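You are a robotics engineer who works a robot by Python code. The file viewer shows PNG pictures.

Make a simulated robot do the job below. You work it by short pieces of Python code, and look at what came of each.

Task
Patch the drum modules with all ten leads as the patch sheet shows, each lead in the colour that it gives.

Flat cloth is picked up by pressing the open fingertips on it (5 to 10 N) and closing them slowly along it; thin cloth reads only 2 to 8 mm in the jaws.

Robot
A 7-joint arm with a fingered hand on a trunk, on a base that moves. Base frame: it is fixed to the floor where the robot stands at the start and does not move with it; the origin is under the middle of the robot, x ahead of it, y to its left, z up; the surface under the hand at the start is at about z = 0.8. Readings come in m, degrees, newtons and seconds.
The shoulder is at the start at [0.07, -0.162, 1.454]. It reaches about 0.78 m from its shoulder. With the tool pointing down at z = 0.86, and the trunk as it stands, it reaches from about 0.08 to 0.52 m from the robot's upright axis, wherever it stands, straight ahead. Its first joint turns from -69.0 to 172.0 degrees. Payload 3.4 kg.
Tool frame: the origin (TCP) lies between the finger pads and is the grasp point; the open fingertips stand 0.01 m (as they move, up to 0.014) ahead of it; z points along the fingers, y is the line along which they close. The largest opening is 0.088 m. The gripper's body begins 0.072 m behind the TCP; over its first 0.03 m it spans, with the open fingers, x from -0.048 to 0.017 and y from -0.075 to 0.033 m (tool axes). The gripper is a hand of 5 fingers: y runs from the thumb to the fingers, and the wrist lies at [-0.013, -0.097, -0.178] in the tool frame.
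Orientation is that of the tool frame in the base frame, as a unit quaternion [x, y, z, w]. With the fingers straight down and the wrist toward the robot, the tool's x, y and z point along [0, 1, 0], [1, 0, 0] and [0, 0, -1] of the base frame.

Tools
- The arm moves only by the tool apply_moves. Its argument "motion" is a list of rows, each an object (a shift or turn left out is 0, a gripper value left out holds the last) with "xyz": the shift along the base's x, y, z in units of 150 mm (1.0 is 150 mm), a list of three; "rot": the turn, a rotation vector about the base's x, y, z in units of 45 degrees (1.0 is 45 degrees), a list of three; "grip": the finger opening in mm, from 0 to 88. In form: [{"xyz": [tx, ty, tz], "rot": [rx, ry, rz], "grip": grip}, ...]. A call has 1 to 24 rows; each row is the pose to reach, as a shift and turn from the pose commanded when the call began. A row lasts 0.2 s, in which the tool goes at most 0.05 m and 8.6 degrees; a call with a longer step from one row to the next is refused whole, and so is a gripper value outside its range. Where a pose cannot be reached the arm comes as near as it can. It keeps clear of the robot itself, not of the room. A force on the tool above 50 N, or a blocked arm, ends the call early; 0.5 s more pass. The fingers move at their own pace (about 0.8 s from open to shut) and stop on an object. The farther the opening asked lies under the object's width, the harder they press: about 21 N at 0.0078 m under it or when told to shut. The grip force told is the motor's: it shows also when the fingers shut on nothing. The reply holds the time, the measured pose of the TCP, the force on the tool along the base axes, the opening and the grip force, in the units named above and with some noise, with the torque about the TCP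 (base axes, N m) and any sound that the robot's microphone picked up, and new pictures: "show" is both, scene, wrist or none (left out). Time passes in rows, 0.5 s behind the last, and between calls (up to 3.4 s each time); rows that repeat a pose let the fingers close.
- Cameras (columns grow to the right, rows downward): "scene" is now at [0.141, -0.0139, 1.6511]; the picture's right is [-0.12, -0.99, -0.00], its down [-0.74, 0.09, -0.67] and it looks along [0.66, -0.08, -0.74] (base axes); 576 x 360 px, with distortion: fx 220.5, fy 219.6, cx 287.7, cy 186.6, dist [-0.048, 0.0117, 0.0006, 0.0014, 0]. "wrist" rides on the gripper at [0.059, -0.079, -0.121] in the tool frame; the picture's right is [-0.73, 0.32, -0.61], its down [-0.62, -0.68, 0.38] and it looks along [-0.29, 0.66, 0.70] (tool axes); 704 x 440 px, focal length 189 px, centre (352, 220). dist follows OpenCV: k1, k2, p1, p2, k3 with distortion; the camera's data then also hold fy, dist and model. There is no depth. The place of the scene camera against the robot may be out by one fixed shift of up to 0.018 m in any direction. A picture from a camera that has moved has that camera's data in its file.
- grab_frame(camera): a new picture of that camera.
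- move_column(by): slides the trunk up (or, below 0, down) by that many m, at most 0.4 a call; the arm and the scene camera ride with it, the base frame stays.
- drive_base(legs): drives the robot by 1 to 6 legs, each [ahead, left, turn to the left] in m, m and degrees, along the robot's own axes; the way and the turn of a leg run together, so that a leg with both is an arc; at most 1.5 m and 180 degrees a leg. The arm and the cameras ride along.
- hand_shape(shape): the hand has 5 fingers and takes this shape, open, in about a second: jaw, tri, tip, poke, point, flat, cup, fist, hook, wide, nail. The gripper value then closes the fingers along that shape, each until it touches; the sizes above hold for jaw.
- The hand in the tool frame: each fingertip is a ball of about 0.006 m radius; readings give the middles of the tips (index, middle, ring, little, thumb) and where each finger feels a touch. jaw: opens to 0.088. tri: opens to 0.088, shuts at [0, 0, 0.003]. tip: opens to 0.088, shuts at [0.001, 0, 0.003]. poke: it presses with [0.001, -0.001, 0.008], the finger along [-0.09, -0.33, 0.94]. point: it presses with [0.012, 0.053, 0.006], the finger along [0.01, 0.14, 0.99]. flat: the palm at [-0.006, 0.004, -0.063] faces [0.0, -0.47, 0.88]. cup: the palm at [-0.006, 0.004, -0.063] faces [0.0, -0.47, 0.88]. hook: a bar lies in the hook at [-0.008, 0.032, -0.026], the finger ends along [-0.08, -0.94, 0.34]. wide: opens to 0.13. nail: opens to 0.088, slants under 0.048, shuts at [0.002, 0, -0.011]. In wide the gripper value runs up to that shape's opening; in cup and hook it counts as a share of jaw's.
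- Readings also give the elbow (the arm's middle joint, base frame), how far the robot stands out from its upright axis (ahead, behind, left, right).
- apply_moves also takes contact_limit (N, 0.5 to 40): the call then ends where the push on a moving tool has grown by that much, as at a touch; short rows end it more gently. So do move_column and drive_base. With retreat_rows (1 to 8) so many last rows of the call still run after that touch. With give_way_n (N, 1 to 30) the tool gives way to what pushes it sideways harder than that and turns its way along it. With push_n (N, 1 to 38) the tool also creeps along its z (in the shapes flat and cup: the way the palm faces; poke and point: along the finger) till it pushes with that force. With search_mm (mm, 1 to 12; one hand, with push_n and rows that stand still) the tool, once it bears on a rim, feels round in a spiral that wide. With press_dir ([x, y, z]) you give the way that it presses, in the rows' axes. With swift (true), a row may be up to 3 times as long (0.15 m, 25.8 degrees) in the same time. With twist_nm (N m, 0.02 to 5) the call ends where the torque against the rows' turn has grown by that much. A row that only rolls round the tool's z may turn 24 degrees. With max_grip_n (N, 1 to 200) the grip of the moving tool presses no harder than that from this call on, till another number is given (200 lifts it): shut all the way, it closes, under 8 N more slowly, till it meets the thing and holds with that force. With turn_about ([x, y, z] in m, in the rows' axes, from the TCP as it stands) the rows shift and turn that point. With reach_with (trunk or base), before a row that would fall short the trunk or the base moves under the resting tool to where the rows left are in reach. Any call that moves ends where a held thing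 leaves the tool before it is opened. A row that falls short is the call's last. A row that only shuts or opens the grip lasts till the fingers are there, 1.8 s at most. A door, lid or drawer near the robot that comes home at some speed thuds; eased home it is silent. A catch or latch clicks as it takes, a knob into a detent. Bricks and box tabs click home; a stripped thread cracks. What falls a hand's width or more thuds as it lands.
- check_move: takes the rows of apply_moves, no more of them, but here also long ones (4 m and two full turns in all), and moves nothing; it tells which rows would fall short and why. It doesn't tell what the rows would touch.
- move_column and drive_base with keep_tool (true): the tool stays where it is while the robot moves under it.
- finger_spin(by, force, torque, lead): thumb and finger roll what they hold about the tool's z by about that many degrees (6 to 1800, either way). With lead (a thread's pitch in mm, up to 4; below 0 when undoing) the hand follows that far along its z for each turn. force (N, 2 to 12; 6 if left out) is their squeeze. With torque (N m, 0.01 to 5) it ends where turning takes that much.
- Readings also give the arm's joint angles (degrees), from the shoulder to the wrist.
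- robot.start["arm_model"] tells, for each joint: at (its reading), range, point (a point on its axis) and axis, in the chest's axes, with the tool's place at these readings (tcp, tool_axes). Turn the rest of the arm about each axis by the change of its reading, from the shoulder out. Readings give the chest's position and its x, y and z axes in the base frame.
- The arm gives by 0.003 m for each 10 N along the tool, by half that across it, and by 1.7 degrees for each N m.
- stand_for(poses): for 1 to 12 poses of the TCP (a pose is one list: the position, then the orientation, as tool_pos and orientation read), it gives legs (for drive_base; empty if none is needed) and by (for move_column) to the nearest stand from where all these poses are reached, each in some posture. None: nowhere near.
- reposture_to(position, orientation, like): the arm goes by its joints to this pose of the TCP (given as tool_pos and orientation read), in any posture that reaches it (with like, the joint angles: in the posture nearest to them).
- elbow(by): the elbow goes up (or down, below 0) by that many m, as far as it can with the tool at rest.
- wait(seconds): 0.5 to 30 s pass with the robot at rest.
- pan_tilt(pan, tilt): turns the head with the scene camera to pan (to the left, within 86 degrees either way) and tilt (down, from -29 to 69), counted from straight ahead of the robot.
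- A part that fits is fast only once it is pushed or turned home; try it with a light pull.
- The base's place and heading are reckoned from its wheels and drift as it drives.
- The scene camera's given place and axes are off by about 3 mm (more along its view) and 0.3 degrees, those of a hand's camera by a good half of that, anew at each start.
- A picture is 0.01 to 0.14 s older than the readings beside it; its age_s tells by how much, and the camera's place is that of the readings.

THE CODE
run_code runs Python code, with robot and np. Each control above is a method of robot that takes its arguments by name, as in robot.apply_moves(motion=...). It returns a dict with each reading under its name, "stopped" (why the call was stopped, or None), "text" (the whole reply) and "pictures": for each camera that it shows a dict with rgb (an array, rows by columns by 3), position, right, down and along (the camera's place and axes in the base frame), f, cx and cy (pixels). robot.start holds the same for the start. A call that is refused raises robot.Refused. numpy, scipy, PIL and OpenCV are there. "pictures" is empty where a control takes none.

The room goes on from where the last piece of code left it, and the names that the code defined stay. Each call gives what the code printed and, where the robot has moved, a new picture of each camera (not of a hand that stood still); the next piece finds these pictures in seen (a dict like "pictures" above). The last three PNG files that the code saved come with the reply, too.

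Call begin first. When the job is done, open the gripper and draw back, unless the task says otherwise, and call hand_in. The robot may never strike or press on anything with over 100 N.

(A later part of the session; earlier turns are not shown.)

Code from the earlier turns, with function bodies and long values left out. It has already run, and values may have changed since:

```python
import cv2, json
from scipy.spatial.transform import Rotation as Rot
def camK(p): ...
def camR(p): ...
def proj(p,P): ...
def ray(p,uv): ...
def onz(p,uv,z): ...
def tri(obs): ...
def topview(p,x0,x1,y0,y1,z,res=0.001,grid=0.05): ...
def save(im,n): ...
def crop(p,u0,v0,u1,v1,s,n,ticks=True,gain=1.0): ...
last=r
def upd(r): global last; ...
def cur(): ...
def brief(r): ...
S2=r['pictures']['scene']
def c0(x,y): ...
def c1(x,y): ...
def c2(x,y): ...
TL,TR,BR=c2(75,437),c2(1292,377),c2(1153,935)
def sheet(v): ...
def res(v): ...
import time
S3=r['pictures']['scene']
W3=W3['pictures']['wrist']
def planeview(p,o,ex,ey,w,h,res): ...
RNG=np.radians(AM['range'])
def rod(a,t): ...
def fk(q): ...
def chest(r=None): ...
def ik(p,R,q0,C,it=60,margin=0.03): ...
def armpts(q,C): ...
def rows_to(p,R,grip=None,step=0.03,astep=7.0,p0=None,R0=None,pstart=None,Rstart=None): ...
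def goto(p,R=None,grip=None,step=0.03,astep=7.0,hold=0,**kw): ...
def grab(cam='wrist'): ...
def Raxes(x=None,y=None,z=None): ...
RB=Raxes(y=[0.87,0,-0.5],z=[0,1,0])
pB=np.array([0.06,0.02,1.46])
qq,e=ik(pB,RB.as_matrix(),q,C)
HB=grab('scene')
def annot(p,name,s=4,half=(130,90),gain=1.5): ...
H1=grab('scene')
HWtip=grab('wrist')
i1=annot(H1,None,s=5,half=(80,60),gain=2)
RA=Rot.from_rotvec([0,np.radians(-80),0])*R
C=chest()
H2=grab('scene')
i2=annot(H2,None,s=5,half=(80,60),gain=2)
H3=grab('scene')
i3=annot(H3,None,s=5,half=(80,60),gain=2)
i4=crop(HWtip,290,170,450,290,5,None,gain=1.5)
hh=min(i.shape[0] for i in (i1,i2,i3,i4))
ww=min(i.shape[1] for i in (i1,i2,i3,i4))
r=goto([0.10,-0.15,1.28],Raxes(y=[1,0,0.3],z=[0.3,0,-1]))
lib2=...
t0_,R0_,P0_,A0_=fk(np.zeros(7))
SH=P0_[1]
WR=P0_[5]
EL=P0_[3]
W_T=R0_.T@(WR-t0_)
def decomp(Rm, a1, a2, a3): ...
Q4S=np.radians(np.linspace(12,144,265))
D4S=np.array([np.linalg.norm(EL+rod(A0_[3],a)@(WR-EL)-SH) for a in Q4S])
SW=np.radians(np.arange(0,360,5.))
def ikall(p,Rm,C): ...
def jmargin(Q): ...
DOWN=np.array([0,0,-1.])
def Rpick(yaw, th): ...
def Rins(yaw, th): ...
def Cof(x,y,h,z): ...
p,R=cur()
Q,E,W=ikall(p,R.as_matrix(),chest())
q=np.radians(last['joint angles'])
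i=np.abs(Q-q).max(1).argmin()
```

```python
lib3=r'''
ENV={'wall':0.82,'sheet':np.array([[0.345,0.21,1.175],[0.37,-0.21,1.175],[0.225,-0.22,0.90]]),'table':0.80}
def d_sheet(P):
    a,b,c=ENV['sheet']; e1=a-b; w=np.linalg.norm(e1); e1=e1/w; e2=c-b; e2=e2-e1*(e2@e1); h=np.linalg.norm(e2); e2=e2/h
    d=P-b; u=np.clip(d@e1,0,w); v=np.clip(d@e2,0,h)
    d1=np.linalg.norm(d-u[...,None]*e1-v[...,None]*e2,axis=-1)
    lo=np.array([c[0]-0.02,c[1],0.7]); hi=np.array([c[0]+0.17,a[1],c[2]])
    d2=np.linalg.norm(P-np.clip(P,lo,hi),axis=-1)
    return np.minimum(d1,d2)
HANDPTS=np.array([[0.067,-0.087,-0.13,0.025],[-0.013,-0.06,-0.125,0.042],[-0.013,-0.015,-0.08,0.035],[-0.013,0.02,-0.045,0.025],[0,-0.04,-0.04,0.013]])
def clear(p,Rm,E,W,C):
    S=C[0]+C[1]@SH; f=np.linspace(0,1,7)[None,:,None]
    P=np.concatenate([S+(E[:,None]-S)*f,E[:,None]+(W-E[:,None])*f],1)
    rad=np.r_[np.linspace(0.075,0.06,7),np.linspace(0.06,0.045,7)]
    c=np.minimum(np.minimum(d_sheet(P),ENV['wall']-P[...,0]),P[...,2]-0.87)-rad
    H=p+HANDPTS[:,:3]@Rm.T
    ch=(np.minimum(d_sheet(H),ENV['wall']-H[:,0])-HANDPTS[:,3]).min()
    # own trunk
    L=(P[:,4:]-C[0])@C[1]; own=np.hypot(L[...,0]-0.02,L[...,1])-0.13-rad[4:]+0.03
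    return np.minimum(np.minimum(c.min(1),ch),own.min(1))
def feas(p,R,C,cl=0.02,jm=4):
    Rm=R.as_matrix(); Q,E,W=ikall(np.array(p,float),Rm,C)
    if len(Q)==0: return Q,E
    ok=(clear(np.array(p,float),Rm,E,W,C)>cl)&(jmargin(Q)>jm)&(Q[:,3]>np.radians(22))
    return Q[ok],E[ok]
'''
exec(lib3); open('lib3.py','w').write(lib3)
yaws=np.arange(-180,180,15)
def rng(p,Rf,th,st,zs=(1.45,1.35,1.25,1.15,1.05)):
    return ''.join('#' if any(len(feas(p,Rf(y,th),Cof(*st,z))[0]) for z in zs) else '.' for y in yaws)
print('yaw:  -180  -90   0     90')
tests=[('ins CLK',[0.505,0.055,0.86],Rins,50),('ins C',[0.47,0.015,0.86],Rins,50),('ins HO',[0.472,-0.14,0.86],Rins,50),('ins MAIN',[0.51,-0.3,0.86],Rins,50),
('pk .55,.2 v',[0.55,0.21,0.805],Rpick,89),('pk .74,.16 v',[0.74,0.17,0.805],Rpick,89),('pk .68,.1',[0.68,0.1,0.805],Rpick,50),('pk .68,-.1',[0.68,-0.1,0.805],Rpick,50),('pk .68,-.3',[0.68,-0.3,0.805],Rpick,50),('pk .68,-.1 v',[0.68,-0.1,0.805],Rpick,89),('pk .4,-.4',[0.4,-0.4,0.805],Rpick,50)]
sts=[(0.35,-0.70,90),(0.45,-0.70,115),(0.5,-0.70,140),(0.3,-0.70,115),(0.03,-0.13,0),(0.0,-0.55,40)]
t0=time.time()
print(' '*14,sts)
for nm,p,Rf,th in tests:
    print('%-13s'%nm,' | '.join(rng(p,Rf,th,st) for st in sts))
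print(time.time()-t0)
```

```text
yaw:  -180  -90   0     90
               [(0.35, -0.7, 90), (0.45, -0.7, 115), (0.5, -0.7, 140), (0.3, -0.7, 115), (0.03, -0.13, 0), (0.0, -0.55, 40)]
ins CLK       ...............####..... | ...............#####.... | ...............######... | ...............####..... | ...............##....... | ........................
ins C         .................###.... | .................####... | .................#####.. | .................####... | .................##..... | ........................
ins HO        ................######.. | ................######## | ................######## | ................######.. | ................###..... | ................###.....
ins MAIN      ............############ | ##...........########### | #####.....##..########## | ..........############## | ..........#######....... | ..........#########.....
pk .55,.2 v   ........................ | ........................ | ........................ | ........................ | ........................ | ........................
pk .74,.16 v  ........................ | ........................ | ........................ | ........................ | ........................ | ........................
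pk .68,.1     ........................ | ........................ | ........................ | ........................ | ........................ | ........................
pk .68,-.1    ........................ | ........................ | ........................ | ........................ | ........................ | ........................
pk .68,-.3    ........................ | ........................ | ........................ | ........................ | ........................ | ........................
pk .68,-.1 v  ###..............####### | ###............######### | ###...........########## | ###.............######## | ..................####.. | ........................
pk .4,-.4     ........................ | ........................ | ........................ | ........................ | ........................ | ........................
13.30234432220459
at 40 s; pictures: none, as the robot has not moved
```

```python
lib3=lib3.replace("P[...,2]-0.87","P[...,2]-0.85"); exec(lib3); open('lib3.py','w').write(lib3)
tests=[('pk .55,.2',[0.55,0.21,0.805],Rpick,50),('pk .6,.13 v',[0.64,0.13,0.805],Rpick,89),('pk .74,.16 v',[0.74,0.17,0.805],Rpick,89),('pk .68,.1',[0.68,0.1,0.805],Rpick,50),('pk .68,-.1',[0.68,-0.1,0.805],Rpick,50),('pk .68,-.3',[0.68,-0.3,0.805],Rpick,50),('pk .76,0',[0.76,0.05,0.805],Rpick,50),('pk .75,-.25v',[0.75,-0.25,0.805],Rpick,89),('pk .4,-.4',[0.4,-0.4,0.805],Rpick,50),('pk .4,-.4v',[0.4,-0.4,0.805],Rpick,89),('pk .43,-.1',[0.43,-0.1,0.805],Rpick,50)]
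sts=[(0.35,-0.70,90),(0.45,-0.70,115),(0.52,-0.70,140),(0.55,-0.70,160),(0.03,-0.13,0)]
print(' '*14,sts)
for nm,p,Rf,th in tests:
    print('%-13s'%nm,' | '.join(rng(p,Rf,th,st,zs=(1.45,1.35,1.25,1.15,1.05,0.98)) for st in sts))
print('left stand')
sts=[(0.03,0.42,0),(0.03,0.42,20),(0.03,0.3,40)]
for nm,p,Rf,th in [('.55,.21v',[0.55,0.21,0.805],Rpick,89),('.59,.22v',[0.59,0.22,0.805],Rpick,89),('.59,.53v',[0.59,0.53,0.805],Rpick,89),('.55,.1v',[0.55,0.12,0.805],Rpick,89),('.65,.1v',[0.65,0.1,0.805],Rpick,89),('.74,.5v',[0.74,0.5,0.805],Rpick,89)]:
    print('%-13s'%nm,' | '.join(rng(p,Rf,th,st,zs=(1.45,1.35,1.25,1.15)) for st in sts))
```

```text
[(0.35, -0.7, 90), (0.45, -0.7, 115), (0.52, -0.7, 140), (0.55, -0.7, 160), (0.03, -0.13, 0)]
pk .55,.2     ........................ | ........................ | ........................ | ........................ | ........................
pk .6,.13 v   ........................ | ........................ | .......................# | ......................## | ........................
pk .74,.16 v  ........................ | ........................ | ........................ | ........................ | ........................
pk .68,.1     ........................ | ..................#####. | .................######. | ................#######. | ........................
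pk .68,-.1    ...............########. | ..............#########. | .............##########. | .............##########. | ...............######...
pk .68,-.3    ...........############. | ..........#############. | .......################. | .......################. | ............########....
pk .76,0      ........................ | ................##...... | ...............###...... | ...............###...... | ........................
pk .75,-.25v  ..............########## | ..............########## | ..............########## | ..............########## | .................###....
pk .4,-.4     ########..............## | ########....#..####....# | ########....###..##..... | ########....########...# | ............############
pk .4,-.4v    ######################## | ######################## | ######################## | ######################## | ########################
pk .43,-.1    ####..................## | ####..................## | ####..................## | ####..................## | ##....................##
left stand
.55,.21v      ..........#..#########.. | .......################. | #.......################
.59,.22v      ..........#.##########.. | .........##############. | .........##############.
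.59,.53v      #...............######## | ###...........########## | ###..........#.#########
.55,.1v       .........###########.... | ........############.... | ..........############..
.65,.1v       .............####....... | ...........########..... | ...............####.....
.74,.5v       ........................ | .................####... | .................####...
at 40 s; pictures: none, as the robot has not moved
```

```python
lib4=r'''
class Short(Exception): pass
def chk(rows):
    c=robot.check_move(motion=rows); t=c['text'].split('\n')[0]
    return t.startswith('every row'),t
def go(p,R=None,**kw):
    if R is None: R=cur()[1]
    rows=rows_to(p,R,step=0.04,astep=8)
    if len(rows)>24: rows=[rows[int(round(i))] for i in np.linspace(0,len(rows)-1,24)]
    ok,t=chk(rows)
    if not ok: raise Short(t)
    return goto(p,R,**kw)
def qnow(): return np.radians(last['joint angles'])
def bestq(p,R,C=None,cl=0.02,near=None,w=0.1):
    C=C or chest(); Q,E=feas(p,R,C,cl=cl)
    if len(Q)==0: return None
    sc=np.minimum(jmargin(Q),25)-w*np.degrees(np.abs(Q-(qnow() if near is None else near)).max(1))
    return Q[sc.argmax()]
def repost(p,R,q):
    return upd(robot.reposture_to(position=list(map(float,p)),orientation=R.as_quat().tolist(),like=np.degrees(q).tolist()))
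'''
exec(lib4); open('lib4.py','w').write(lib4)
R1=Raxes(y=[1,0,0],z=[0,0,-1])
p1=np.array([0.08,-0.15,1.12])
q=bestq(p1,R1); print(np.degrees(q))
r=repost(p1,R1,q); brief(r)
R2=Rot.from_euler('z',135,degrees=True)*R1; p2=np.array([-0.02,-0.12,1.15])
q=bestq(p2,R2); print(None if q is None else (np.degrees(q),armpts(q,chest())))
R2=Rot.from_euler('z',110,degrees=True)*R1
q=bestq(p2,R2); print(None if q is None else (np.degrees(q),armpts(q,chest())))
```

```text
[  87.2898   52.4384 -124.1437  131.571    22.359   -67.6912  102.4634]
t 42.0 pos [0.0792, -0.1495, 1.12] q [0.707, 0.707, 0.001, 0.0] F [0.2, -0.8, -0.4] grip 0.0842 0.1 J [87.6, 52.1, -124.5, 132.3, 22.1, -68.4, 103.1] elb [-0.0538, -0.3875, 1.4205] stop None
(array([  95.8349,   50.7512, -123.5398,  118.4305,  -58.7346,   54.3065,   91.1399]), (array([-0.2643, -0.1594,  1.4459]), array([-0.0506, -0.3842,  1.452 ]), array([ 0.0574, -0.1794,  1.3279])))
(array([  94.1647,   59.5594, -122.473 ,  125.1699,  -69.2554,   42.2076,  115.7786]), (array([-0.2643, -0.1594,  1.4459]), array([-0.0872, -0.4141,  1.4435]), array([ 0.025 , -0.2066,  1.3279])))
at 42 s; pictures: scene, wrist
```

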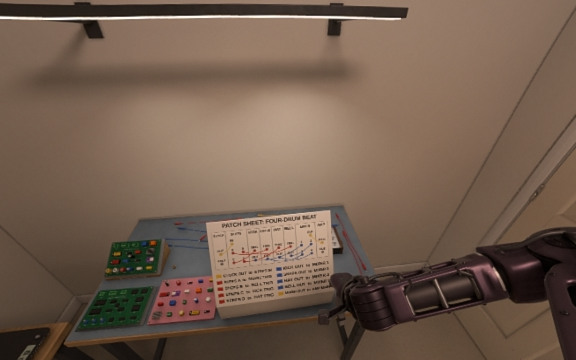

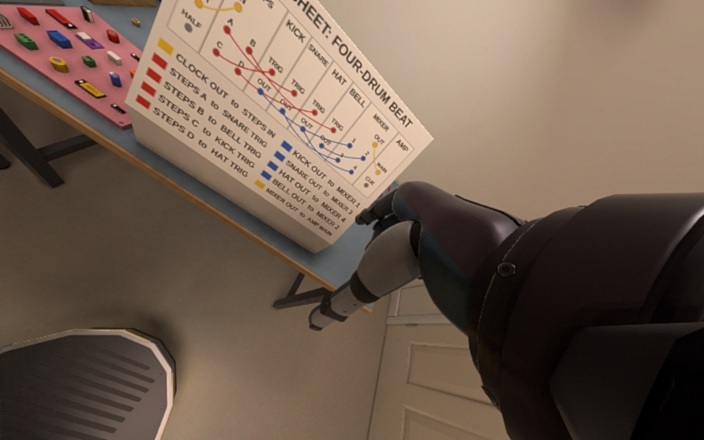

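```python
W4=seen['wrist']
r=go(p2,R2,hold=2); brief(r)
WB=grab()
R3=Rot.from_euler('x',25,degrees=True)*Rot.from_euler('z',125,degrees=True)*R1
try:
    r=go(p2+[0,0.03,0.02],R3,hold=2); brief(r); WB2=grab()
except Short as e: print(e)
save(np.clip(WB['rgb']*1.5,0,255).astype(np.uint8),'a.png')
```

```text
t 45.8 pos [-0.0198, -0.1209, 1.1509] q [-0.172, 0.985, 0.001, 0.002] F [0.0, 0.6, -0.8] grip 0.0842 0.0 J [93.4, 60.2, -120.7, 126.1, 109.5, -42.9, -62.6] elb [-0.0882, -0.4179, 1.4402] stop None
t 48.3 pos [-0.0202, -0.0901, 1.1695] q [-0.297, 0.931, 0.205, 0.065] F [-0.6, -0.6, 0.5] grip 0.0842 0.0 J [77.4, 62.3, -105.3, 117.5, 137.2, -50.0, -107.6] elb [-0.1034, -0.42, 1.402] stop None
at 48 s; pictures: scene, wrist, a.png
```

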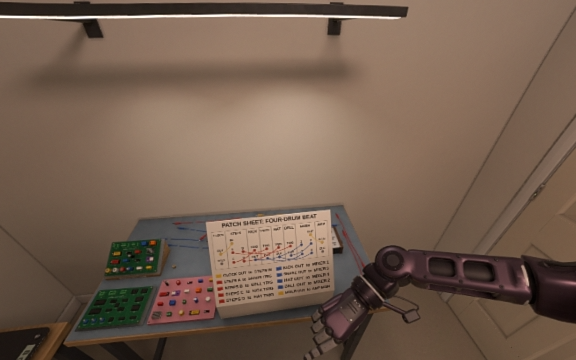

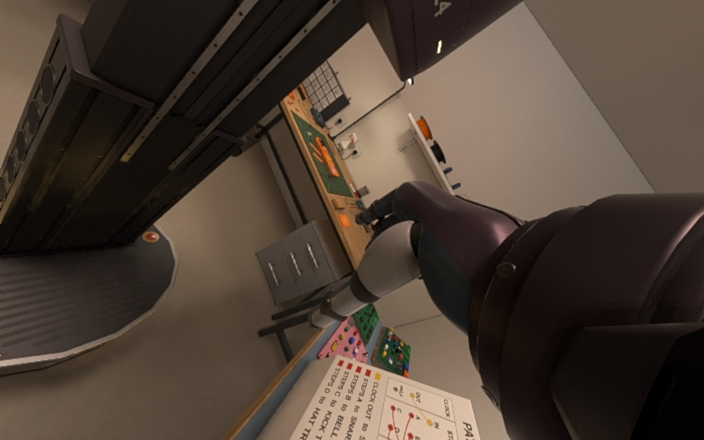

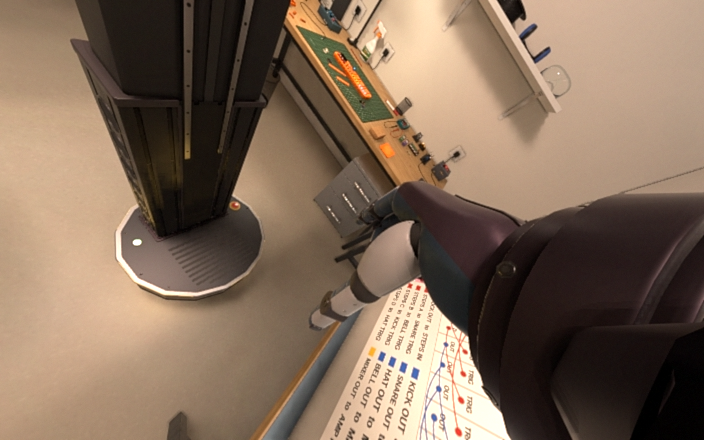

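```python
o=np.array(WB2['position'])
for uv in [(405,80),(365,20),(520,3)]:
    v=ray(WB2,[uv])[0]
    print(uv,[np.round(o+v*((x-o[0])/v[0])-chest()[0],3) for x in (-0.33+0.15,-0.33+0.1,-0.33)])
for z in (0.15,0.2,0.25,0.3):
    P=onz(WB,[(115,245),(185,297),(265,235),(240,282),(135,283)],z); print(z,np.round(np.hypot(P[:,0]+0.33,P[:,1]),3))
# sheet corners from wrist views + scene
crop(W4,100,60,460,280,4,'a.png')
```

```text
(405, 80) [array([ 0.152,  0.008, -0.158]), array([ 0.102,  0.084, -0.142]), array([ 0.002,  0.235, -0.111])]
(365, 20) [array([ 0.152, -0.085, -0.181]), array([ 0.102, -0.039, -0.173]), array([ 0.002,  0.053, -0.156])]
(520, 3) [array([ 0.152,  0.018, -0.033]), array([0.102, 0.096, 0.022]), array([0.002, 0.253, 0.133])]
0.15 [0.266 0.249 0.294 0.267 0.256]
0.2 [0.257 0.254 0.278 0.267 0.256]
0.25 [0.249 0.258 0.262 0.267 0.257]
0.3 [0.242 0.263 0.248 0.268 0.258]
at 48 s; pictures: a.png
```

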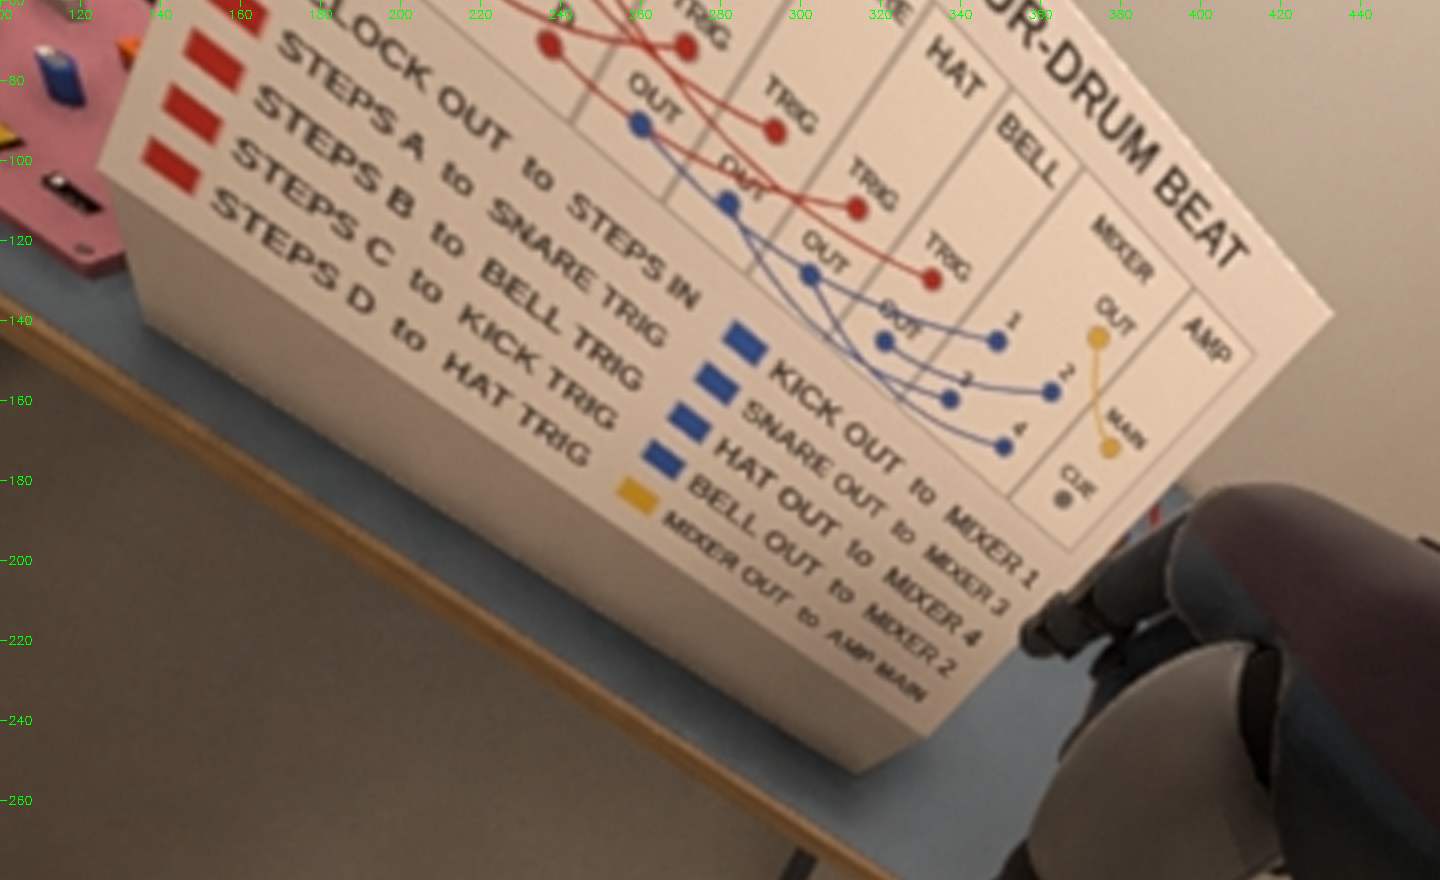

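```python
def c4(x,y): return (100+x/4,60+y/4)
TRw,e=tri([(W4,c4(1334,313)),(W3,(376.5,180)),(S2,TR),(S3,(348,149))]); print(TRw,e)
BRw,e=tri([(W4,c4(928,737)),(S2,BR),(S3,(90+1013/4,130+383/4))]); print(BRw,e)
BLw,e=tri([(W4,c4(98,165)),(S3,(90+577/4,130+405/4)),(W3,(37,152))]); print(BLw,e)
TLw=TRw+BLw-BRw; print(TLw)
print(tri([(W4,c4(858,773)),(S3,(90+997/4,130+425/4))]))
ENV['sheet']=np.array([TLw,TRw,BRw])
sts=[(0.03,0.40,0),(0.10,0.40,20),(0.12,0.38,45),(0.12,0.38,70)]
print(sts)
for nm,p,Rf,th in [('.55,.21v',[0.55,0.21,0.805],Rpick,89),('.59,.22v',[0.59,0.22,0.805],Rpick,89),('.59,.53v',[0.59,0.53,0.805],Rpick,89),('.65,.1v',[0.65,0.1,0.805],Rpick,89),('.74,.5v',[0.74,0.5,0.805],Rpick,89),('.74,.17v',[0.74,0.17,0.805],Rpick,89),('.65,0v',[0.65,0.0,0.805],Rpick,89),('.65,-.1',[0.65,-0.1,0.805],Rpick,50),('CLK',[0.505,0.055,0.86],Rins,30),('C',[0.47,0.015,0.86],Rins,30),('ST',[0.505,-0.1,0.86],Rins,30)]:
    print('%-13s'%nm,' | '.join(rng(p,Rf,th,st,zs=(1.45,1.35,1.28,1.2,1.1)) for st in sts))
```

```text
[ 0.3865 -0.2111  1.1497] [array([ 1.3, -0.8]), array([1.2, 0.6]), array([-1.9, -0.9]), array([0.5, 1.3])]
[ 0.2293 -0.2171  0.9007] [array([ 1.1, -1.1]), array([-0.8, -0.1]), array([0.6, 0.9])]
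[0.2129 0.2036 0.884 ] [array([ 0.8, -1.1]), array([0.5, 1.7]), array([ 1.1, -2.9])]
[0.3701 0.2096 1.133 ]
(array([ 0.2499, -0.2257,  0.7778]), [array([ 0. , -0.7]), array([0.3, 0.4])])
[(0.03, 0.4, 0), (0.1, 0.4, 20), (0.12, 0.38, 45), (0.12, 0.38, 70)]
.55,.21v      .........#...##..#####.. | ######################## | ######################## | ########################
.59,.22v      ............##########.. | ###...################## | ######################## | ########################
.59,.53v      #...............######## | #####.........########## | ######################## | ########################
.65,.1v       .............#####...... | .........############... | .......################# | .......################.
.74,.5v       ........................ | ...............######### | ..............########## | ..............##########
.74,.17v      ........................ | ..............######.... | ..............#########. | ..............##########
.65,0v        ........................ | ............#####....... | ........############.... | ........############....
.65,-.1       ........................ | ........................ | .......######........... | .......########.........
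CLK           #####................... | ######........##.....### | ######........##..###### | ######..............####
C             ###..................... | #####...............#### | #####..............##### | #####...............####
ST            ........................ | ######.................. | ######................## | ######................##
at 48 s; pictures: none, as the robot has not moved
```

```python
cp=chest()[0]*[1,1,0]
print(onz(WB,[(160,237),(222,216),(148,228)],0.24)-cp)
for a,b in [((187,157),(124,160)),((266,99),(242,148)),((119,104),(82,78)),((234,206),(150,237))]:
    X,e=tri([(WB,a),(WB2,b)]); print(X-cp,e)
for z in (0.7,0.8,0.9): print(z,onz(WB,[(119,104),(266,99),(72,40)],z)-cp)
```

```text
[[-0.0631 -0.1184  0.24  ]
 [-0.0491  0.1141  0.24  ]
 [-0.1145 -0.1305  0.24  ]]
[-0.0364 -0.0416  0.7808] [array([0.5, 0.1]), array([-0.6, -0.3])]
[-0.4423  0.5282  0.5476] [array([0.3, 0.1]), array([-0.2, -0.2])]
[-0.008  -0.1338  0.9635] [array([2.3, 0.8]), array([-2.6, -1.8])]
[-0.0401  0.1522  0.3376] [array([0.4, 0.1]), array([-0.5, -0.2])]
0.7 [[-0.2594 -0.0685  0.7   ]
 [-0.29    0.371   0.7   ]
 [-0.4427 -0.0667  0.7   ]]
0.8 [[-0.1644 -0.0939  0.8   ]
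 [-0.1897  0.2685  0.8   ]
 [-0.3155 -0.0925  0.8   ]]
0.9 [[-0.0694 -0.1193  0.9   ]
 [-0.0893  0.166   0.9   ]
 [-0.1884 -0.1182  0.9   ]]
at 48 s; pictures: none, as the robot has not moved
```

```python
r=go(p2,R2); r=go([0.08,-0.15,1.14],R1); brief(r)
r=go([0.15,-0.15,1.24],Rot.from_euler('y',-15,degrees=True)*R1); brief(r)
r=upd(robot.drive_base(legs=[[0,0.39,0],[0,0,45]])); print(r['robot x, y, heading'],r['stopped'],r['tool_pos'],r['elbow'])
def drive_to(x,y,**kw):
    x0,y0,h=last['robot x, y, heading']; h=np.radians(h); d=np.array([x-x0,y-y0])
    r=upd(robot.drive_base(legs=[[float(d@[np.cos(h),np.sin(h)]),float(d@[-np.sin(h),np.cos(h)]),0]],**kw))
    print('base',r['robot x, y, heading'],r['stopped'],'tool',r['tool_pos'],'elbow',r['elbow']); return r
r=drive_to(-0.05,0.39)
r=upd(robot.pan_tilt(pan=-40,tilt=62))
```

```text
t 53.7 pos [0.0797, -0.1495, 1.1397] q [0.705, 0.709, 0.002, 0.001] F [-0.7, -0.7, -0.4] grip 0.0842 0.0 J [72.7, 57.6, -101.5, 134.6, 26.6, -74.8, 89.0] elb [-0.0857, -0.4048, 1.3827] stop None
t 55.2 pos [0.1483, -0.1503, 1.2419] q [0.701, 0.701, 0.09, 0.092] F [-0.2, 0.4, -0.5] grip 0.0842 0.1 J [82.6, 57.9, -94.4, 134.1, 27.9, -76.5, 85.4] elb [-0.0777, -0.4082, 1.4171] stop None
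[-0.3301, 0.3903, 43.6] None [0.123, 0.6171, 1.2421] [0.1393, 0.2745, 1.4183]
base [-0.0565, 0.3872, 43.8] None tool [0.3977, 0.6122, 1.244] elbow [0.419, 0.2714, 1.4182]
at 63 s; pictures: scene, wrist
```

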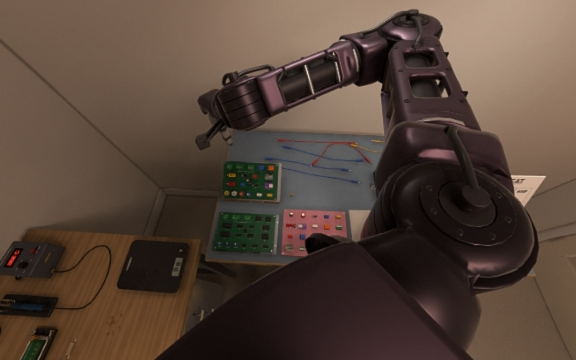

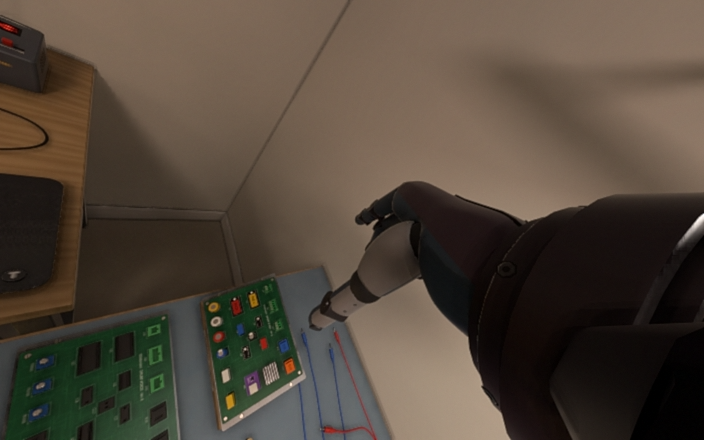

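```python
save(topview(seen['scene'],0.05,0.9,-0.1,0.9,0.79,res=0.001),'a.png')
r=drive_to(0.045,0.39)
print(chest())
```

```text
base [0.0461, 0.3912, 43.7] None tool [0.4979, 0.6177, 1.2418] elbow [0.5146, 0.2783, 1.4173]
(array([0.0492, 0.3908, 1.4436]), array([[ 0.7192, -0.6948,  0.0015],
       [ 0.6948,  0.7192, -0.0009],
       [-0.0005,  0.0017,  1.    ]]))
at 65 s; pictures: scene, wrist, a.png
```

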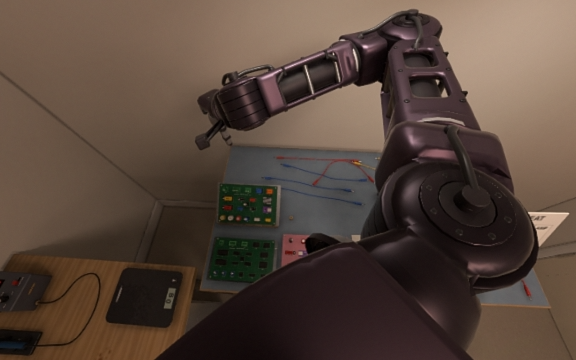

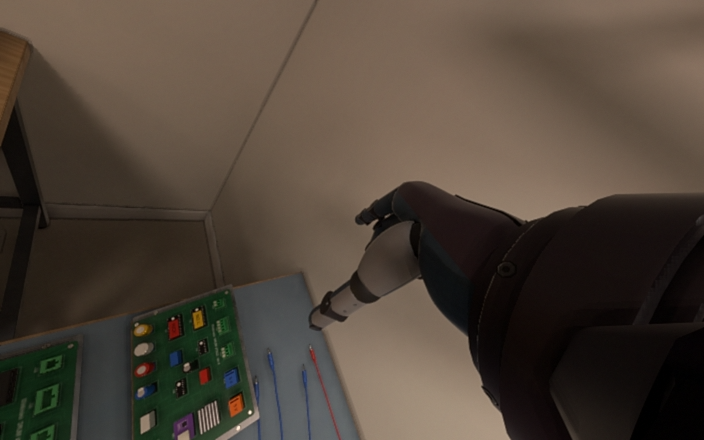

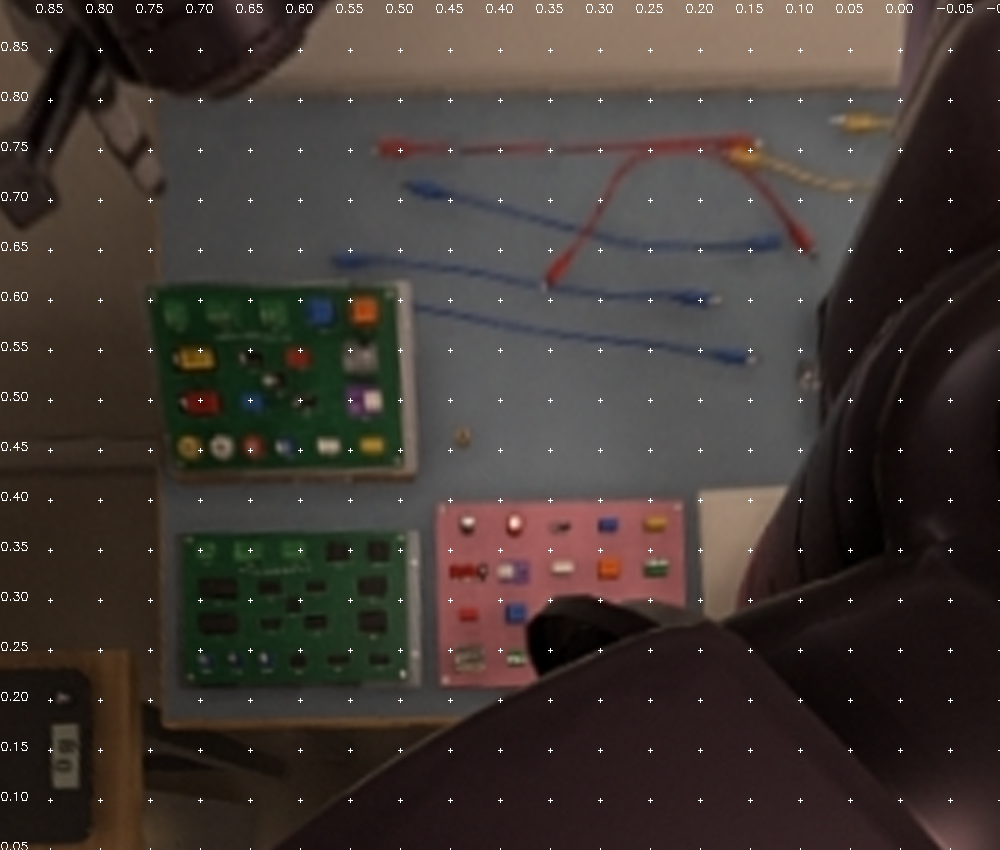

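```python
lib5=r'''
def clear(p,Rm,E,W,C,own=False):
    S=C[0]+C[1]@SH; f=np.linspace(0,1,9)[None,:,None]
    P=np.concatenate([S+(E[:,None]-S)*f,E[:,None]+(W-E[:,None])*f],1)
    rad=np.r_[np.linspace(0.075,0.06,9),np.linspace(0.06,0.048,9)]
    c=np.minimum(np.minimum(d_sheet(P),ENV['wall']-P[...,0]),P[...,2]-ENV.get('floor',0.83))-rad
    for lo,hi in ENV.get('boxes',[]):
        c=np.minimum(c,np.linalg.norm(P-np.clip(P,lo,hi),axis=-1)-rad)
    H=p+HANDPTS[:,:3]@Rm.T
    ch=(np.minimum(d_sheet(H),ENV['wall']-H[:,0])-HANDPTS[:,3]).min()
    c=np.minimum(c.min(1),ch)
    if own:
        L=(P[:,6:]-C[0])@C[1]; lo=np.array([-0.2,-0.09,-0.18]); hi=np.array([0.15,0.09,0.3])
        o=np.linalg.norm(L-np.clip(L,lo,hi),axis=-1)-rad[6:]+0.01
        lo=np.array([-0.25,-0.13,-1.5]); hi=np.array([-0.01,0.13,0.0])
        o=np.minimum(o,np.linalg.norm(L-np.clip(L,lo,hi),axis=-1)-rad[6:])
        c=np.minimum(c,o.min(1))
    return c
def feas(p,R,C,cl=0.02,jm=4):
    Rm=R.as_matrix(); Q,E,W=ikall(np.array(p,float),Rm,C)
    if len(Q)==0: return Q,E
    ok=(clear(np.array(p,float),Rm,E,W,C,own=True)>cl)&(jmargin(Q)>jm)&(Q[:,3]>np.radians(22))
    return Q[ok],E[ok]
def elbowcircle(p,Rm,C,E0):
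    S=C[0]+C[1]@SH; W=p+Rm@W_T; d=np.linalg.norm(W-S); u=(W-S)/d
    l1=np.linalg.norm(EL-SH); l2=np.linalg.norm(WR-EL); d=min(d,l1+l2-1e-4)
    a=(l1*l1-l2*l2+d*d)/(2*d); rr=np.sqrt(max(l1*l1-a*a,1e-8)); c=S+u*a
    e1=(E0-c)-u*((E0-c)@u); e1/=np.linalg.norm(e1); e2=np.cross(u,e1)
    return (lambda t:c+rr*(np.cos(t)[:,None]*e1+np.sin(t)[:,None]*e2)),W,rr
def clearnow():
    p,R=cur(); C=chest(); Rm=R.as_matrix()
    return float(clear(p,Rm,np.array([last['elbow']]),p+Rm@W_T,C)[0])
def path(p,R,step,astep,p0=None,R0=None):
    if p0 is None: p0,R0=cur()
    dp=np.array(p)-p0; dr=(R*R0.inv()).as_rotvec()
    n=max(1,int(np.ceil(max(np.linalg.norm(dp)/step,np.degrees(np.linalg.norm(dr))/astep))))
    return [(p0+dp*i/n,Rot.from_rotvec(dr*i/n)*R0) for i in range(1,n+1)]
def torows(wps,grip=None):
    p0,R0=cur(); out=[]
    for pi,Ri in wps:
        row={'xyz':((pi-p0)/0.15).tolist(),'rot':((Ri*R0.inv()).as_rotvec()/np.radians(45)).tolist()}
        if grip is not None: row['grip']=grip
        out.append(row)
    return out
def safe_len(wps,minc=0.012):
    C=chest(); q=qnow(); Eprev=np.array(last['elbow']); worst=[]
    for k,(pi,Ri) in enumerate(wps):
        Rm=Ri.as_matrix(); q,e=ik(pi,Rm,q,C,it=12)
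        E=armpts(q,C)[1]; f,W,rr=elbowcircle(pi,Rm,C,E)
        c=clear(pi,Rm,f(np.radians(np.linspace(-1,1,7)*min(30,4+2.0*(k+1)))),W,C).min()
        worst.append(c)
        if c<minc: return k,worst
    return len(wps),worst
def fix_elbow(wp):
    # move the elbow toward more room for the coming waypoint
    C=chest(); pi,Ri=wp; Rm=Ri.as_matrix(); E0=np.array(last['elbow'])
    f,W,rr=elbowcircle(pi,Rm,C,E0); t=np.radians(np.arange(-40,41,5.)); E=f(t); c=clear(pi,Rm,E,W,C)
    i=np.argmax(np.minimum(c,0.06)-0.0002*np.abs(np.degrees(t)))
    if c[i]<c[8]+0.005: return False
    p,R=cur(); f2,_,_=elbowcircle(p,R.as_matrix(),C,E0); dz=float(f2(t[i:i+1])[0,2]-E0[2])
    if abs(dz)<0.005: return False
    upd(robot.elbow(by=float(np.clip(dz,-0.08,0.08)))); print('   elbow by %.3f -> %s'%(dz,last['elbow']))
    return abs(last['elbow'][2]-E0[2])>0.004
def follow(wps,grip=None,hold=0,minc=0.012,**kw):
    wps=list(wps); tries=0; r=last
    while wps:
        ch=wps[:24-hold]; n,w=safe_len(ch,minc)
        if n==0:
            tries+=1
            if tries>3 or not fix_elbow(wps[min(2,len(wps)-1)]): raise Short('no room: %.3f at %s'%(w[-1],wps[0][0]))
            continue
        tries=0; rows=torows(ch[:n],grip); ok,t=chk(rows)
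        if not ok: raise Short(t)
        if n==len(wps): rows+=[rows[-1]]*hold
        r=upd(robot.apply_moves(motion=rows,**kw))
        if r['stopped']: return r
        if np.linalg.norm(cur()[0]-ch[n-1][0])>0.012: raise Short('fell short '+r['text'][:200])
        wps=wps[n:]
    return r
def go(p,R=None,step=0.03,astep=7,**kw):
    if R is None: R=cur()[1]
    return follow(path(p,R,step,astep),**kw)
def Rv(yaw,tilt=0):
    # fingers down, tool y (thumb to fingers) toward yaw; tilt>0 stretches the hand forward
    y=np.array([np.cos(np.radians(yaw)),np.sin(np.radians(yaw)),0]); t=np.radians(tilt)
    return Raxes(y=y*np.cos(t)-DOWN*np.sin(t),z=DOWN*np.cos(t)+y*np.sin(t))
def st(): print('t',last['clock'],'p',last['tool_pos'],'F',last['force'],'grip',last['grip_width'],last['grasp_force'],'J',last['joint angles'],'elb',last['elbow'],'chest z',last['chest position'][2],'clr %.3f'%clearnow(),last['stopped'] or '')
'''
exec(lib5); open('lib5.py','w').write(lib5)
ENV['sheet']=np.array([[0.365,0.21,1.16],[0.39,-0.22,1.16],[0.235,-0.225,0.89]])
ENV['boxes']=[(np.array([0.42,0.48,0.7]),np.array([0.60,0.76,0.90]))]
st()
go([0.56,0.45,1.18],Rv(20,10)); st()
r=upd(robot.move_column(by=-0.12)); st()
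go([0.60,0.36,1.0],Rv(10,0),hold=3); st()
```

```text
t 65.2 p [0.4979, 0.6177, 1.2418] F [-0.4, -0.3, 0.5] grip 0.0842 0.0 J [82.6, 57.7, -94.4, 134.2, 27.8, -76.8, 85.5] elb [0.5146, 0.2783, 1.4173] chest z 1.4436 clr 0.217 
t 67.2 p [0.5612, 0.4509, 1.1804] F [0.3, 0.5, 0.8] grip 0.0842 0.1 J [70.2, 82.9, -95.8, 136.7, 20.1, -73.1, 95.5] elb [0.467, 0.1485, 1.4201] chest z 1.4436 clr 0.192 
t 69.2 p [0.5602, 0.45, 1.0603] F [0.0, 0.0, -0.8] grip 0.0842 0.0 J [72.5, 82.9, -98.5, 136.6, 20.0, -72.8, 95.8] elb [0.4662, 0.1482, 1.3008] chest z 1.3254 clr 0.085 
t 71.3 p [0.6014, 0.3607, 1.0013] F [0.8, 0.2, 0.3] grip 0.0842 0.0 J [67.0, 90.5, -100.0, 121.6, 28.4, -56.1, 92.1] elb [0.4403, 0.1166, 1.3105] chest z 1.3255 clr 0.085
at 71 s; pictures: scene, wrist
```

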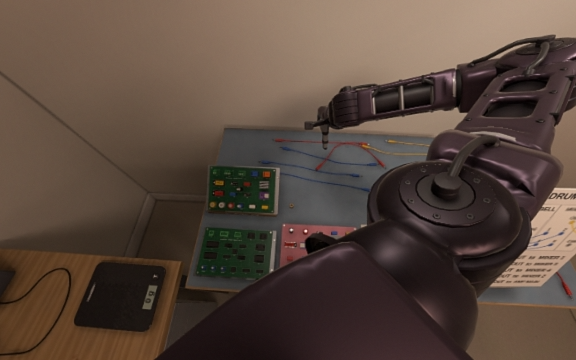

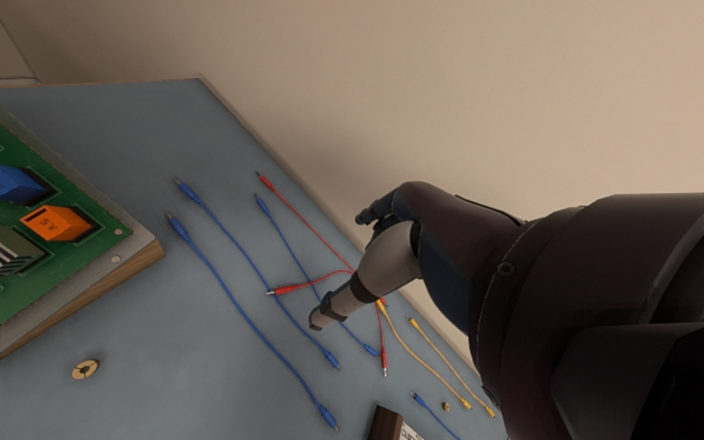

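```python
WA=grab()
C=chest()
for p in ([0.55,0.18,0.79],[0.62,0.35,0.79],[0.66,0.0,0.80]):
  for yaw,tilt in ((0,0),(-45,0),(45,0),(-80,20)):
    for z in (1.33,1.23,1.13,1.05):
        Cz=(np.r_[C[0][:2],z],C[1]); R=Rv(yaw,tilt); Q,E=feas(p,R,Cz,cl=0.0)
        if len(Q):
            c=clear(np.array(p),R.as_matrix(),E,p+R.apply(W_T),Cz); i=c.argmax()
            print(p,yaw,tilt,z,'n',len(Q),'best %.3f'%c[i],np.round(E[i],2),np.round(np.degrees(Q[i])),'Ez',np.round([E[:,2].min(),E[:,2].max()],2))
```

```text
[0.55, 0.18, 0.79] 0 0 1.33 n 29 best 0.044 [0.32 0.38 1.05] [ 25.   2. 109.  84.  11. -64. -74.] Ez [1.02 1.23]
[0.55, 0.18, 0.79] 0 0 1.23 n 14 best 0.044 [0.5  0.37 1.13] [ 72.  29. 142. 106. 159.  74.  55.] Ez [0.92 1.23]
[0.55, 0.18, 0.79] 0 0 1.13 n 22 best 0.044 [0.52 0.37 1.13] [ 93.  31. 128. 122. 146.  76.  50.] Ez [1.13 1.22]
[0.55, 0.18, 0.79] 0 0 1.05 n 22 best 0.044 [0.51 0.37 1.12] [109.  28. 114. 129. 133.  74.  51.] Ez [1.12 1.21]
[0.55, 0.18, 0.79] -45 0 1.33 n 38 best 0.055 [0.25 0.37 1.03] [  11.   -6.   78.   87.  157.   47. -162.] Ez [1.02 1.23]
[0.55, 0.18, 0.79] -45 0 1.23 n 35 best 0.055 [0.32 0.45 0.97] [ 33.  -9.  96. 109. 156.  59. 167.] Ez [0.92 1.14]
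[0.55, 0.18, 0.79] -45 0 1.13 n 35 best 0.055 [0.45 0.49 1.02] [ 72.   2. 116. 125. 150.  56. 124.] Ez [0.89 1.23]
[0.55, 0.18, 0.79] -45 0 1.05 n 34 best 0.055 [0.47 0.5  1.02] [ 87.   5. 108. 132. 137.  58. 118.] Ez [0.96 1.23]
[0.55, 0.18, 0.79] 45 0 1.33 n 12 best 0.022 [0.45 0.16 1.22] [  39.   70. -138.   67.   94.   42.   13.] Ez [1.22 1.22]
[0.55, 0.18, 0.79] 45 0 1.23 n 5 best 0.003 [0.44 0.11 1.22] [-27.  95. -56.  91.  86.  30.   6.] Ez [1.22 1.23]
[0.55, 0.18, 0.79] 45 0 1.13 n 6 best 0.022 [0.52 0.28 1.16] [105.  48. 126. 106. 109.  76.  18.] Ez [1.16 1.19]
[0.55, 0.18, 0.79] 45 0 1.05 n 16 best 0.022 [0.5  0.29 1.16] [-57. 138. -70. 113.  99.  76.  23.] Ez [1.16 1.19]
[0.55, 0.18, 0.79] -80 20 1.33 n 48 best 0.046 [0.27 0.32 1.03] [  4.   4.  42.  68. 121.  74. -80.] Ez [1.03 1.18]
[0.55, 0.18, 0.79] -80 20 1.23 n 35 best 0.046 [0.26 0.41 0.94] [  17.  -10.   65.   95.  109.   66. -111.] Ez [0.93 1.12]
[0.55, 0.18, 0.79] -80 20 1.13 n 22 best 0.046 [0.43 0.53 1.06] [  81.   -5.  127.  113.   65.    6. -126.] Ez [0.9  1.13]
[0.55, 0.18, 0.79] -80 20 1.05 n 21 best 0.046 [0.43 0.54 1.06] [  94.   -5.  122.  123.   71.    6. -144.] Ez [0.98 1.19]
[0.62, 0.35, 0.79] 0 0 1.33 n 35 best 0.090 [0.27 0.36 1.03] [  9.  -1.  51.  79.  -4. -46.  -7.] Ez [1.02 1.22]
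[0.62, 0.35, 0.79] 0 0 1.23 n 30 best 0.090 [0.42 0.52 1.12] [ 73.  -4. 128. 101. -15. -51. -95.] Ez [0.92 1.17]
[0.62, 0.35, 0.79] 0 0 1.13 n 35 best 0.090 [0.44 0.53 1.12] [ 92.  -3. 128. 116. 153.  54.  79.] Ez [0.95 1.23]
[0.62, 0.35, 0.79] 0 0 1.05 n 35 best 0.066 [0.41 0.56 1.06] [ 94. -10. 112. 123. 138.  62.  93.] Ez [0.98 1.22]
[0.62, 0.35, 0.79] -45 0 1.33 n 82 best 0.050 [0.3  0.32 1.03] [   8.   10.   22.   71.  150.   69. -105.] Ez [1.03 1.21]
[0.62, 0.35, 0.79] -45 0 1.23 n 32 best 0.050 [0.39 0.55 1.13] [ 74. -11. 126.  94. 125.  17. 164.] Ez [0.94 1.18]
[0.62, 0.35, 0.79] -45 0 1.13 n 19 best 0.050 [0.39 0.57 1.11] [ 89. -14. 124. 109. 118.  22. 158.] Ez [1.08 1.22]
[0.62, 0.35, 0.79] -45 0 1.05 n 28 best 0.050 [0.39 0.57 1.11] [105. -14. 125. 116. 104.  20. 159.] Ez [1.08 1.2 ]
[0.62, 0.35, 0.79] 45 0 1.33 n 53 best 0.090 [0.43 0.43 1.13] [ 53.  10. 127.  68. 160.  68.  59.] Ez [1.04 1.22]
[0.62, 0.35, 0.79] 45 0 1.23 n 12 best 0.090 [0.47 0.46 1.13] [ 73.  11. 131.  92. 145.  76.  49.] Ez [0.94 1.16]
[0.62, 0.35, 0.79] 45 0 1.13 n 21 best 0.086 [0.48 0.47 1.13] [ 93.  12. 127. 107. 131.  77.  44.] Ez [1.13 1.22]
[0.62, 0.35, 0.79] 45 0 1.05 n 30 best 0.066 [0.48 0.47 1.12] [107.  10. 120. 114. 119.  76.  46.] Ez [1.12 1.21]
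[0.66, 0.0, 0.8] 0 0 1.13 n 8 best 0.007 [0.49 0.23 1.03] [ 61.  52. 118.  66. 142.  75.  91.] Ez [1.03 1.07]
[0.66, 0.0, 0.8] 0 0 1.05 n 12 best 0.016 [0.51 0.24 1.04] [ 89.  55. 105.  74. 125.  76.  86.] Ez [1.04 1.1 ]
[0.66, 0.0, 0.8] -45 0 1.23 n 34 best 0.024 [0.47 0.28 1.06] [ 46.  37. 120.  61. 141.  42. 146.] Ez [0.99 1.13]
[0.66, 0.0, 0.8] -45 0 1.13 n 45 best 0.039 [0.5  0.31 1.01] [ 60.  37. 109.  78. 135.  55. 141.] Ez [0.92 1.16]
[0.66, 0.0, 0.8] -45 0 1.05 n 46 best 0.042 [0.51 0.31 0.99] [ 74.  39.  99.  85. 126.  61. 138.] Ez [0.91 1.15]
[0.66, 0.0, 0.8] -80 20 1.23 n 43 best 0.046 [0.46 0.32 1.05] [  47.   29.  116.   54.   60.   26. -108.] Ez [0.98 1.1 ]
[0.66, 0.0, 0.8] -80 20 1.13 n 48 best 0.056 [0.46 0.35 0.95] [  48.   24.   96.   75.   99.   41. -143.] Ez [0.89 1.13]
[0.66, 0.0, 0.8] -80 20 1.05 n 52 best 0.056 [0.5  0.38 0.97] [  73.   26.  102.   85.   87.   29. -158.] Ez [0.9  1.15]
at 71 s; pictures: none, as the robot has not moved
```

```python
go([0.665,0.44,0.93],Rv(35,0),grip=0,hold=3); st()
WA2=grab()
save(topview(WA2,0.45,0.85,0.1,0.65,0.785,res=0.0005,grid=0.02),'a.png')
print(last['fingertips'])
```

```text
t 73.4 p [0.6658, 0.4409, 0.9295] F [0.0, -0.3, -0.9] grip 0.0655 0.1 J [68.4, 71.3, -106.8, 91.0, 36.8, -28.4, 67.8] elb [0.4899, 0.1973, 1.2706] chest z 1.322 clr 0.070 
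[[-0.0009, 0.0399, 0.0052], [-0.0078, -0.0022, -0.0393], [-0.0203, -0.0072, -0.0468], [-0.0305, -0.0065, -0.0517], [0.0005, -0.0285, 0.0028]]
at 74 s; pictures: scene, wrist, a.png
```

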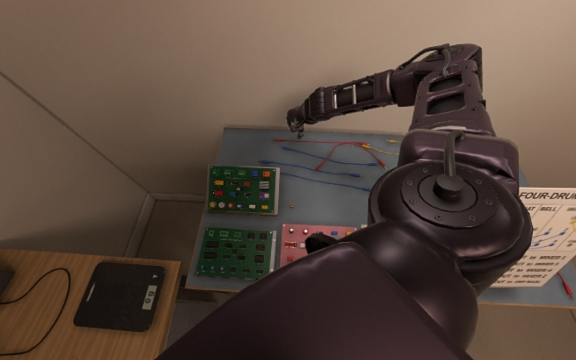

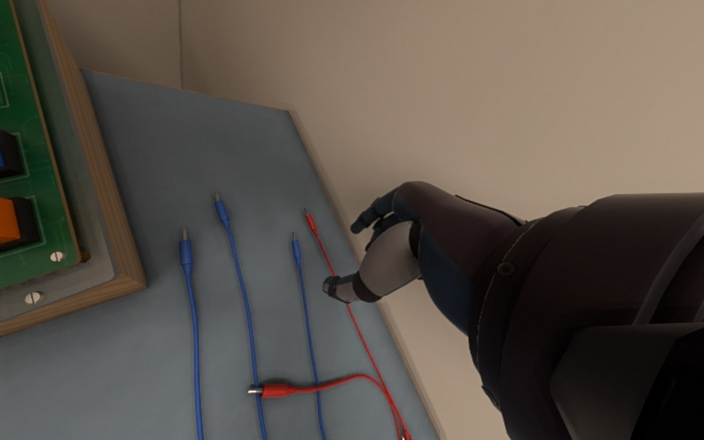

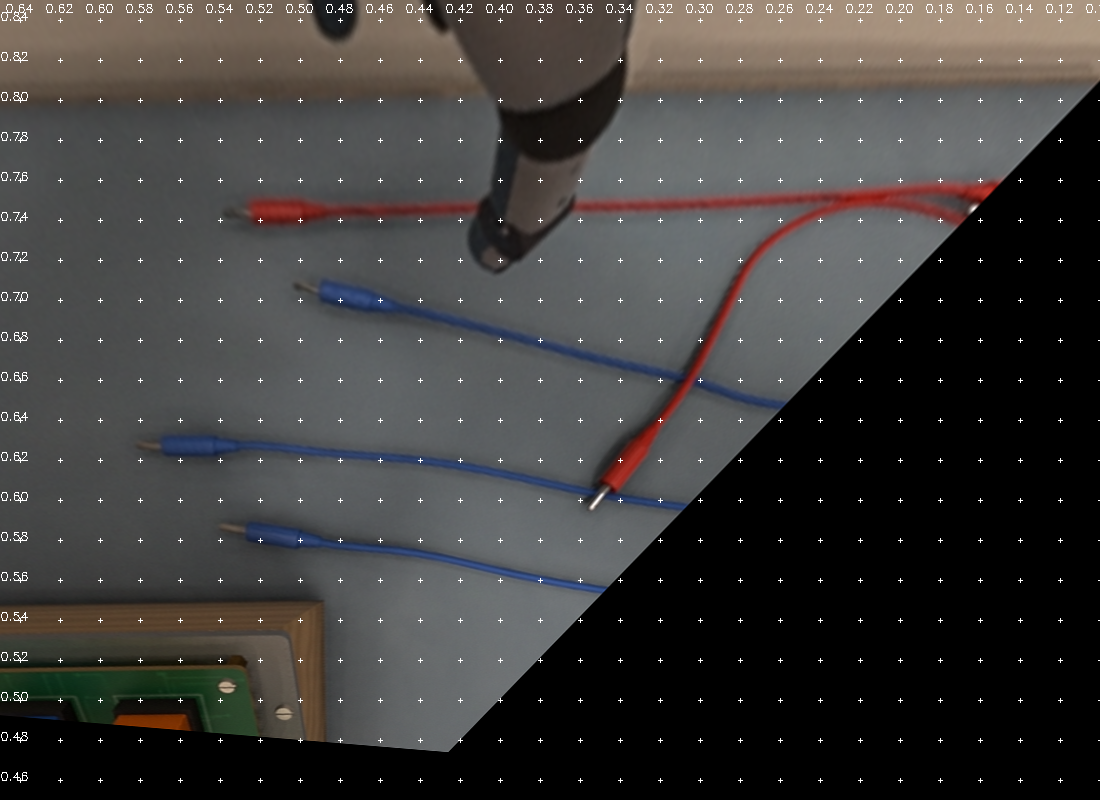

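```python
r=upd(robot.apply_moves(motion=[{'grip':0}])); print(r['text'])
```

```text
clock: 76.5
tool_pos: [0.6659, 0.4408, 0.9294]
orientation: [0.464, 0.886, -0.003, -0.001]
force: [0.0, 0.9, 0.2]
mean force: [0.19, -0.03, -0.18]
wrist_torque: [0.0, 0.01, -0.01]
grip_width: 0.0
grasp_force: 20.8
shape: tip
fingertips: [[0.0036, -0.0094, -0.0031], [-0.0082, -0.0015, -0.0424], [-0.0216, -0.0057, -0.049], [-0.0298, -0.0068, -0.0535], [-0.005, 0.0069, -0.002]]
joint angles: [68.4, 71.3, -106.8, 91.0, 36.8, -28.4, 67.8]
elbow: [0.4899, 0.1973, 1.2706]
joints allow a turn about the tool's z of: [130.0, -10.0]
trunk travel left (down, up): [-0.81, 0.13]
robot x, y, heading: [0.0461, 0.3912, 43.7]
stands out: [0.517, 0.261, 0.261, 0.51]
chest position: [0.0495, 0.3882, 1.322]
chest axes: [[0.7192, 0.6948, -0.0004], [-0.6948, 0.7192, 0.0024], [0.002, -0.0015, 1.0]]
head pan, tilt: [-40.1, 62.0]
at 76 s; pictures: scene, wrist
```

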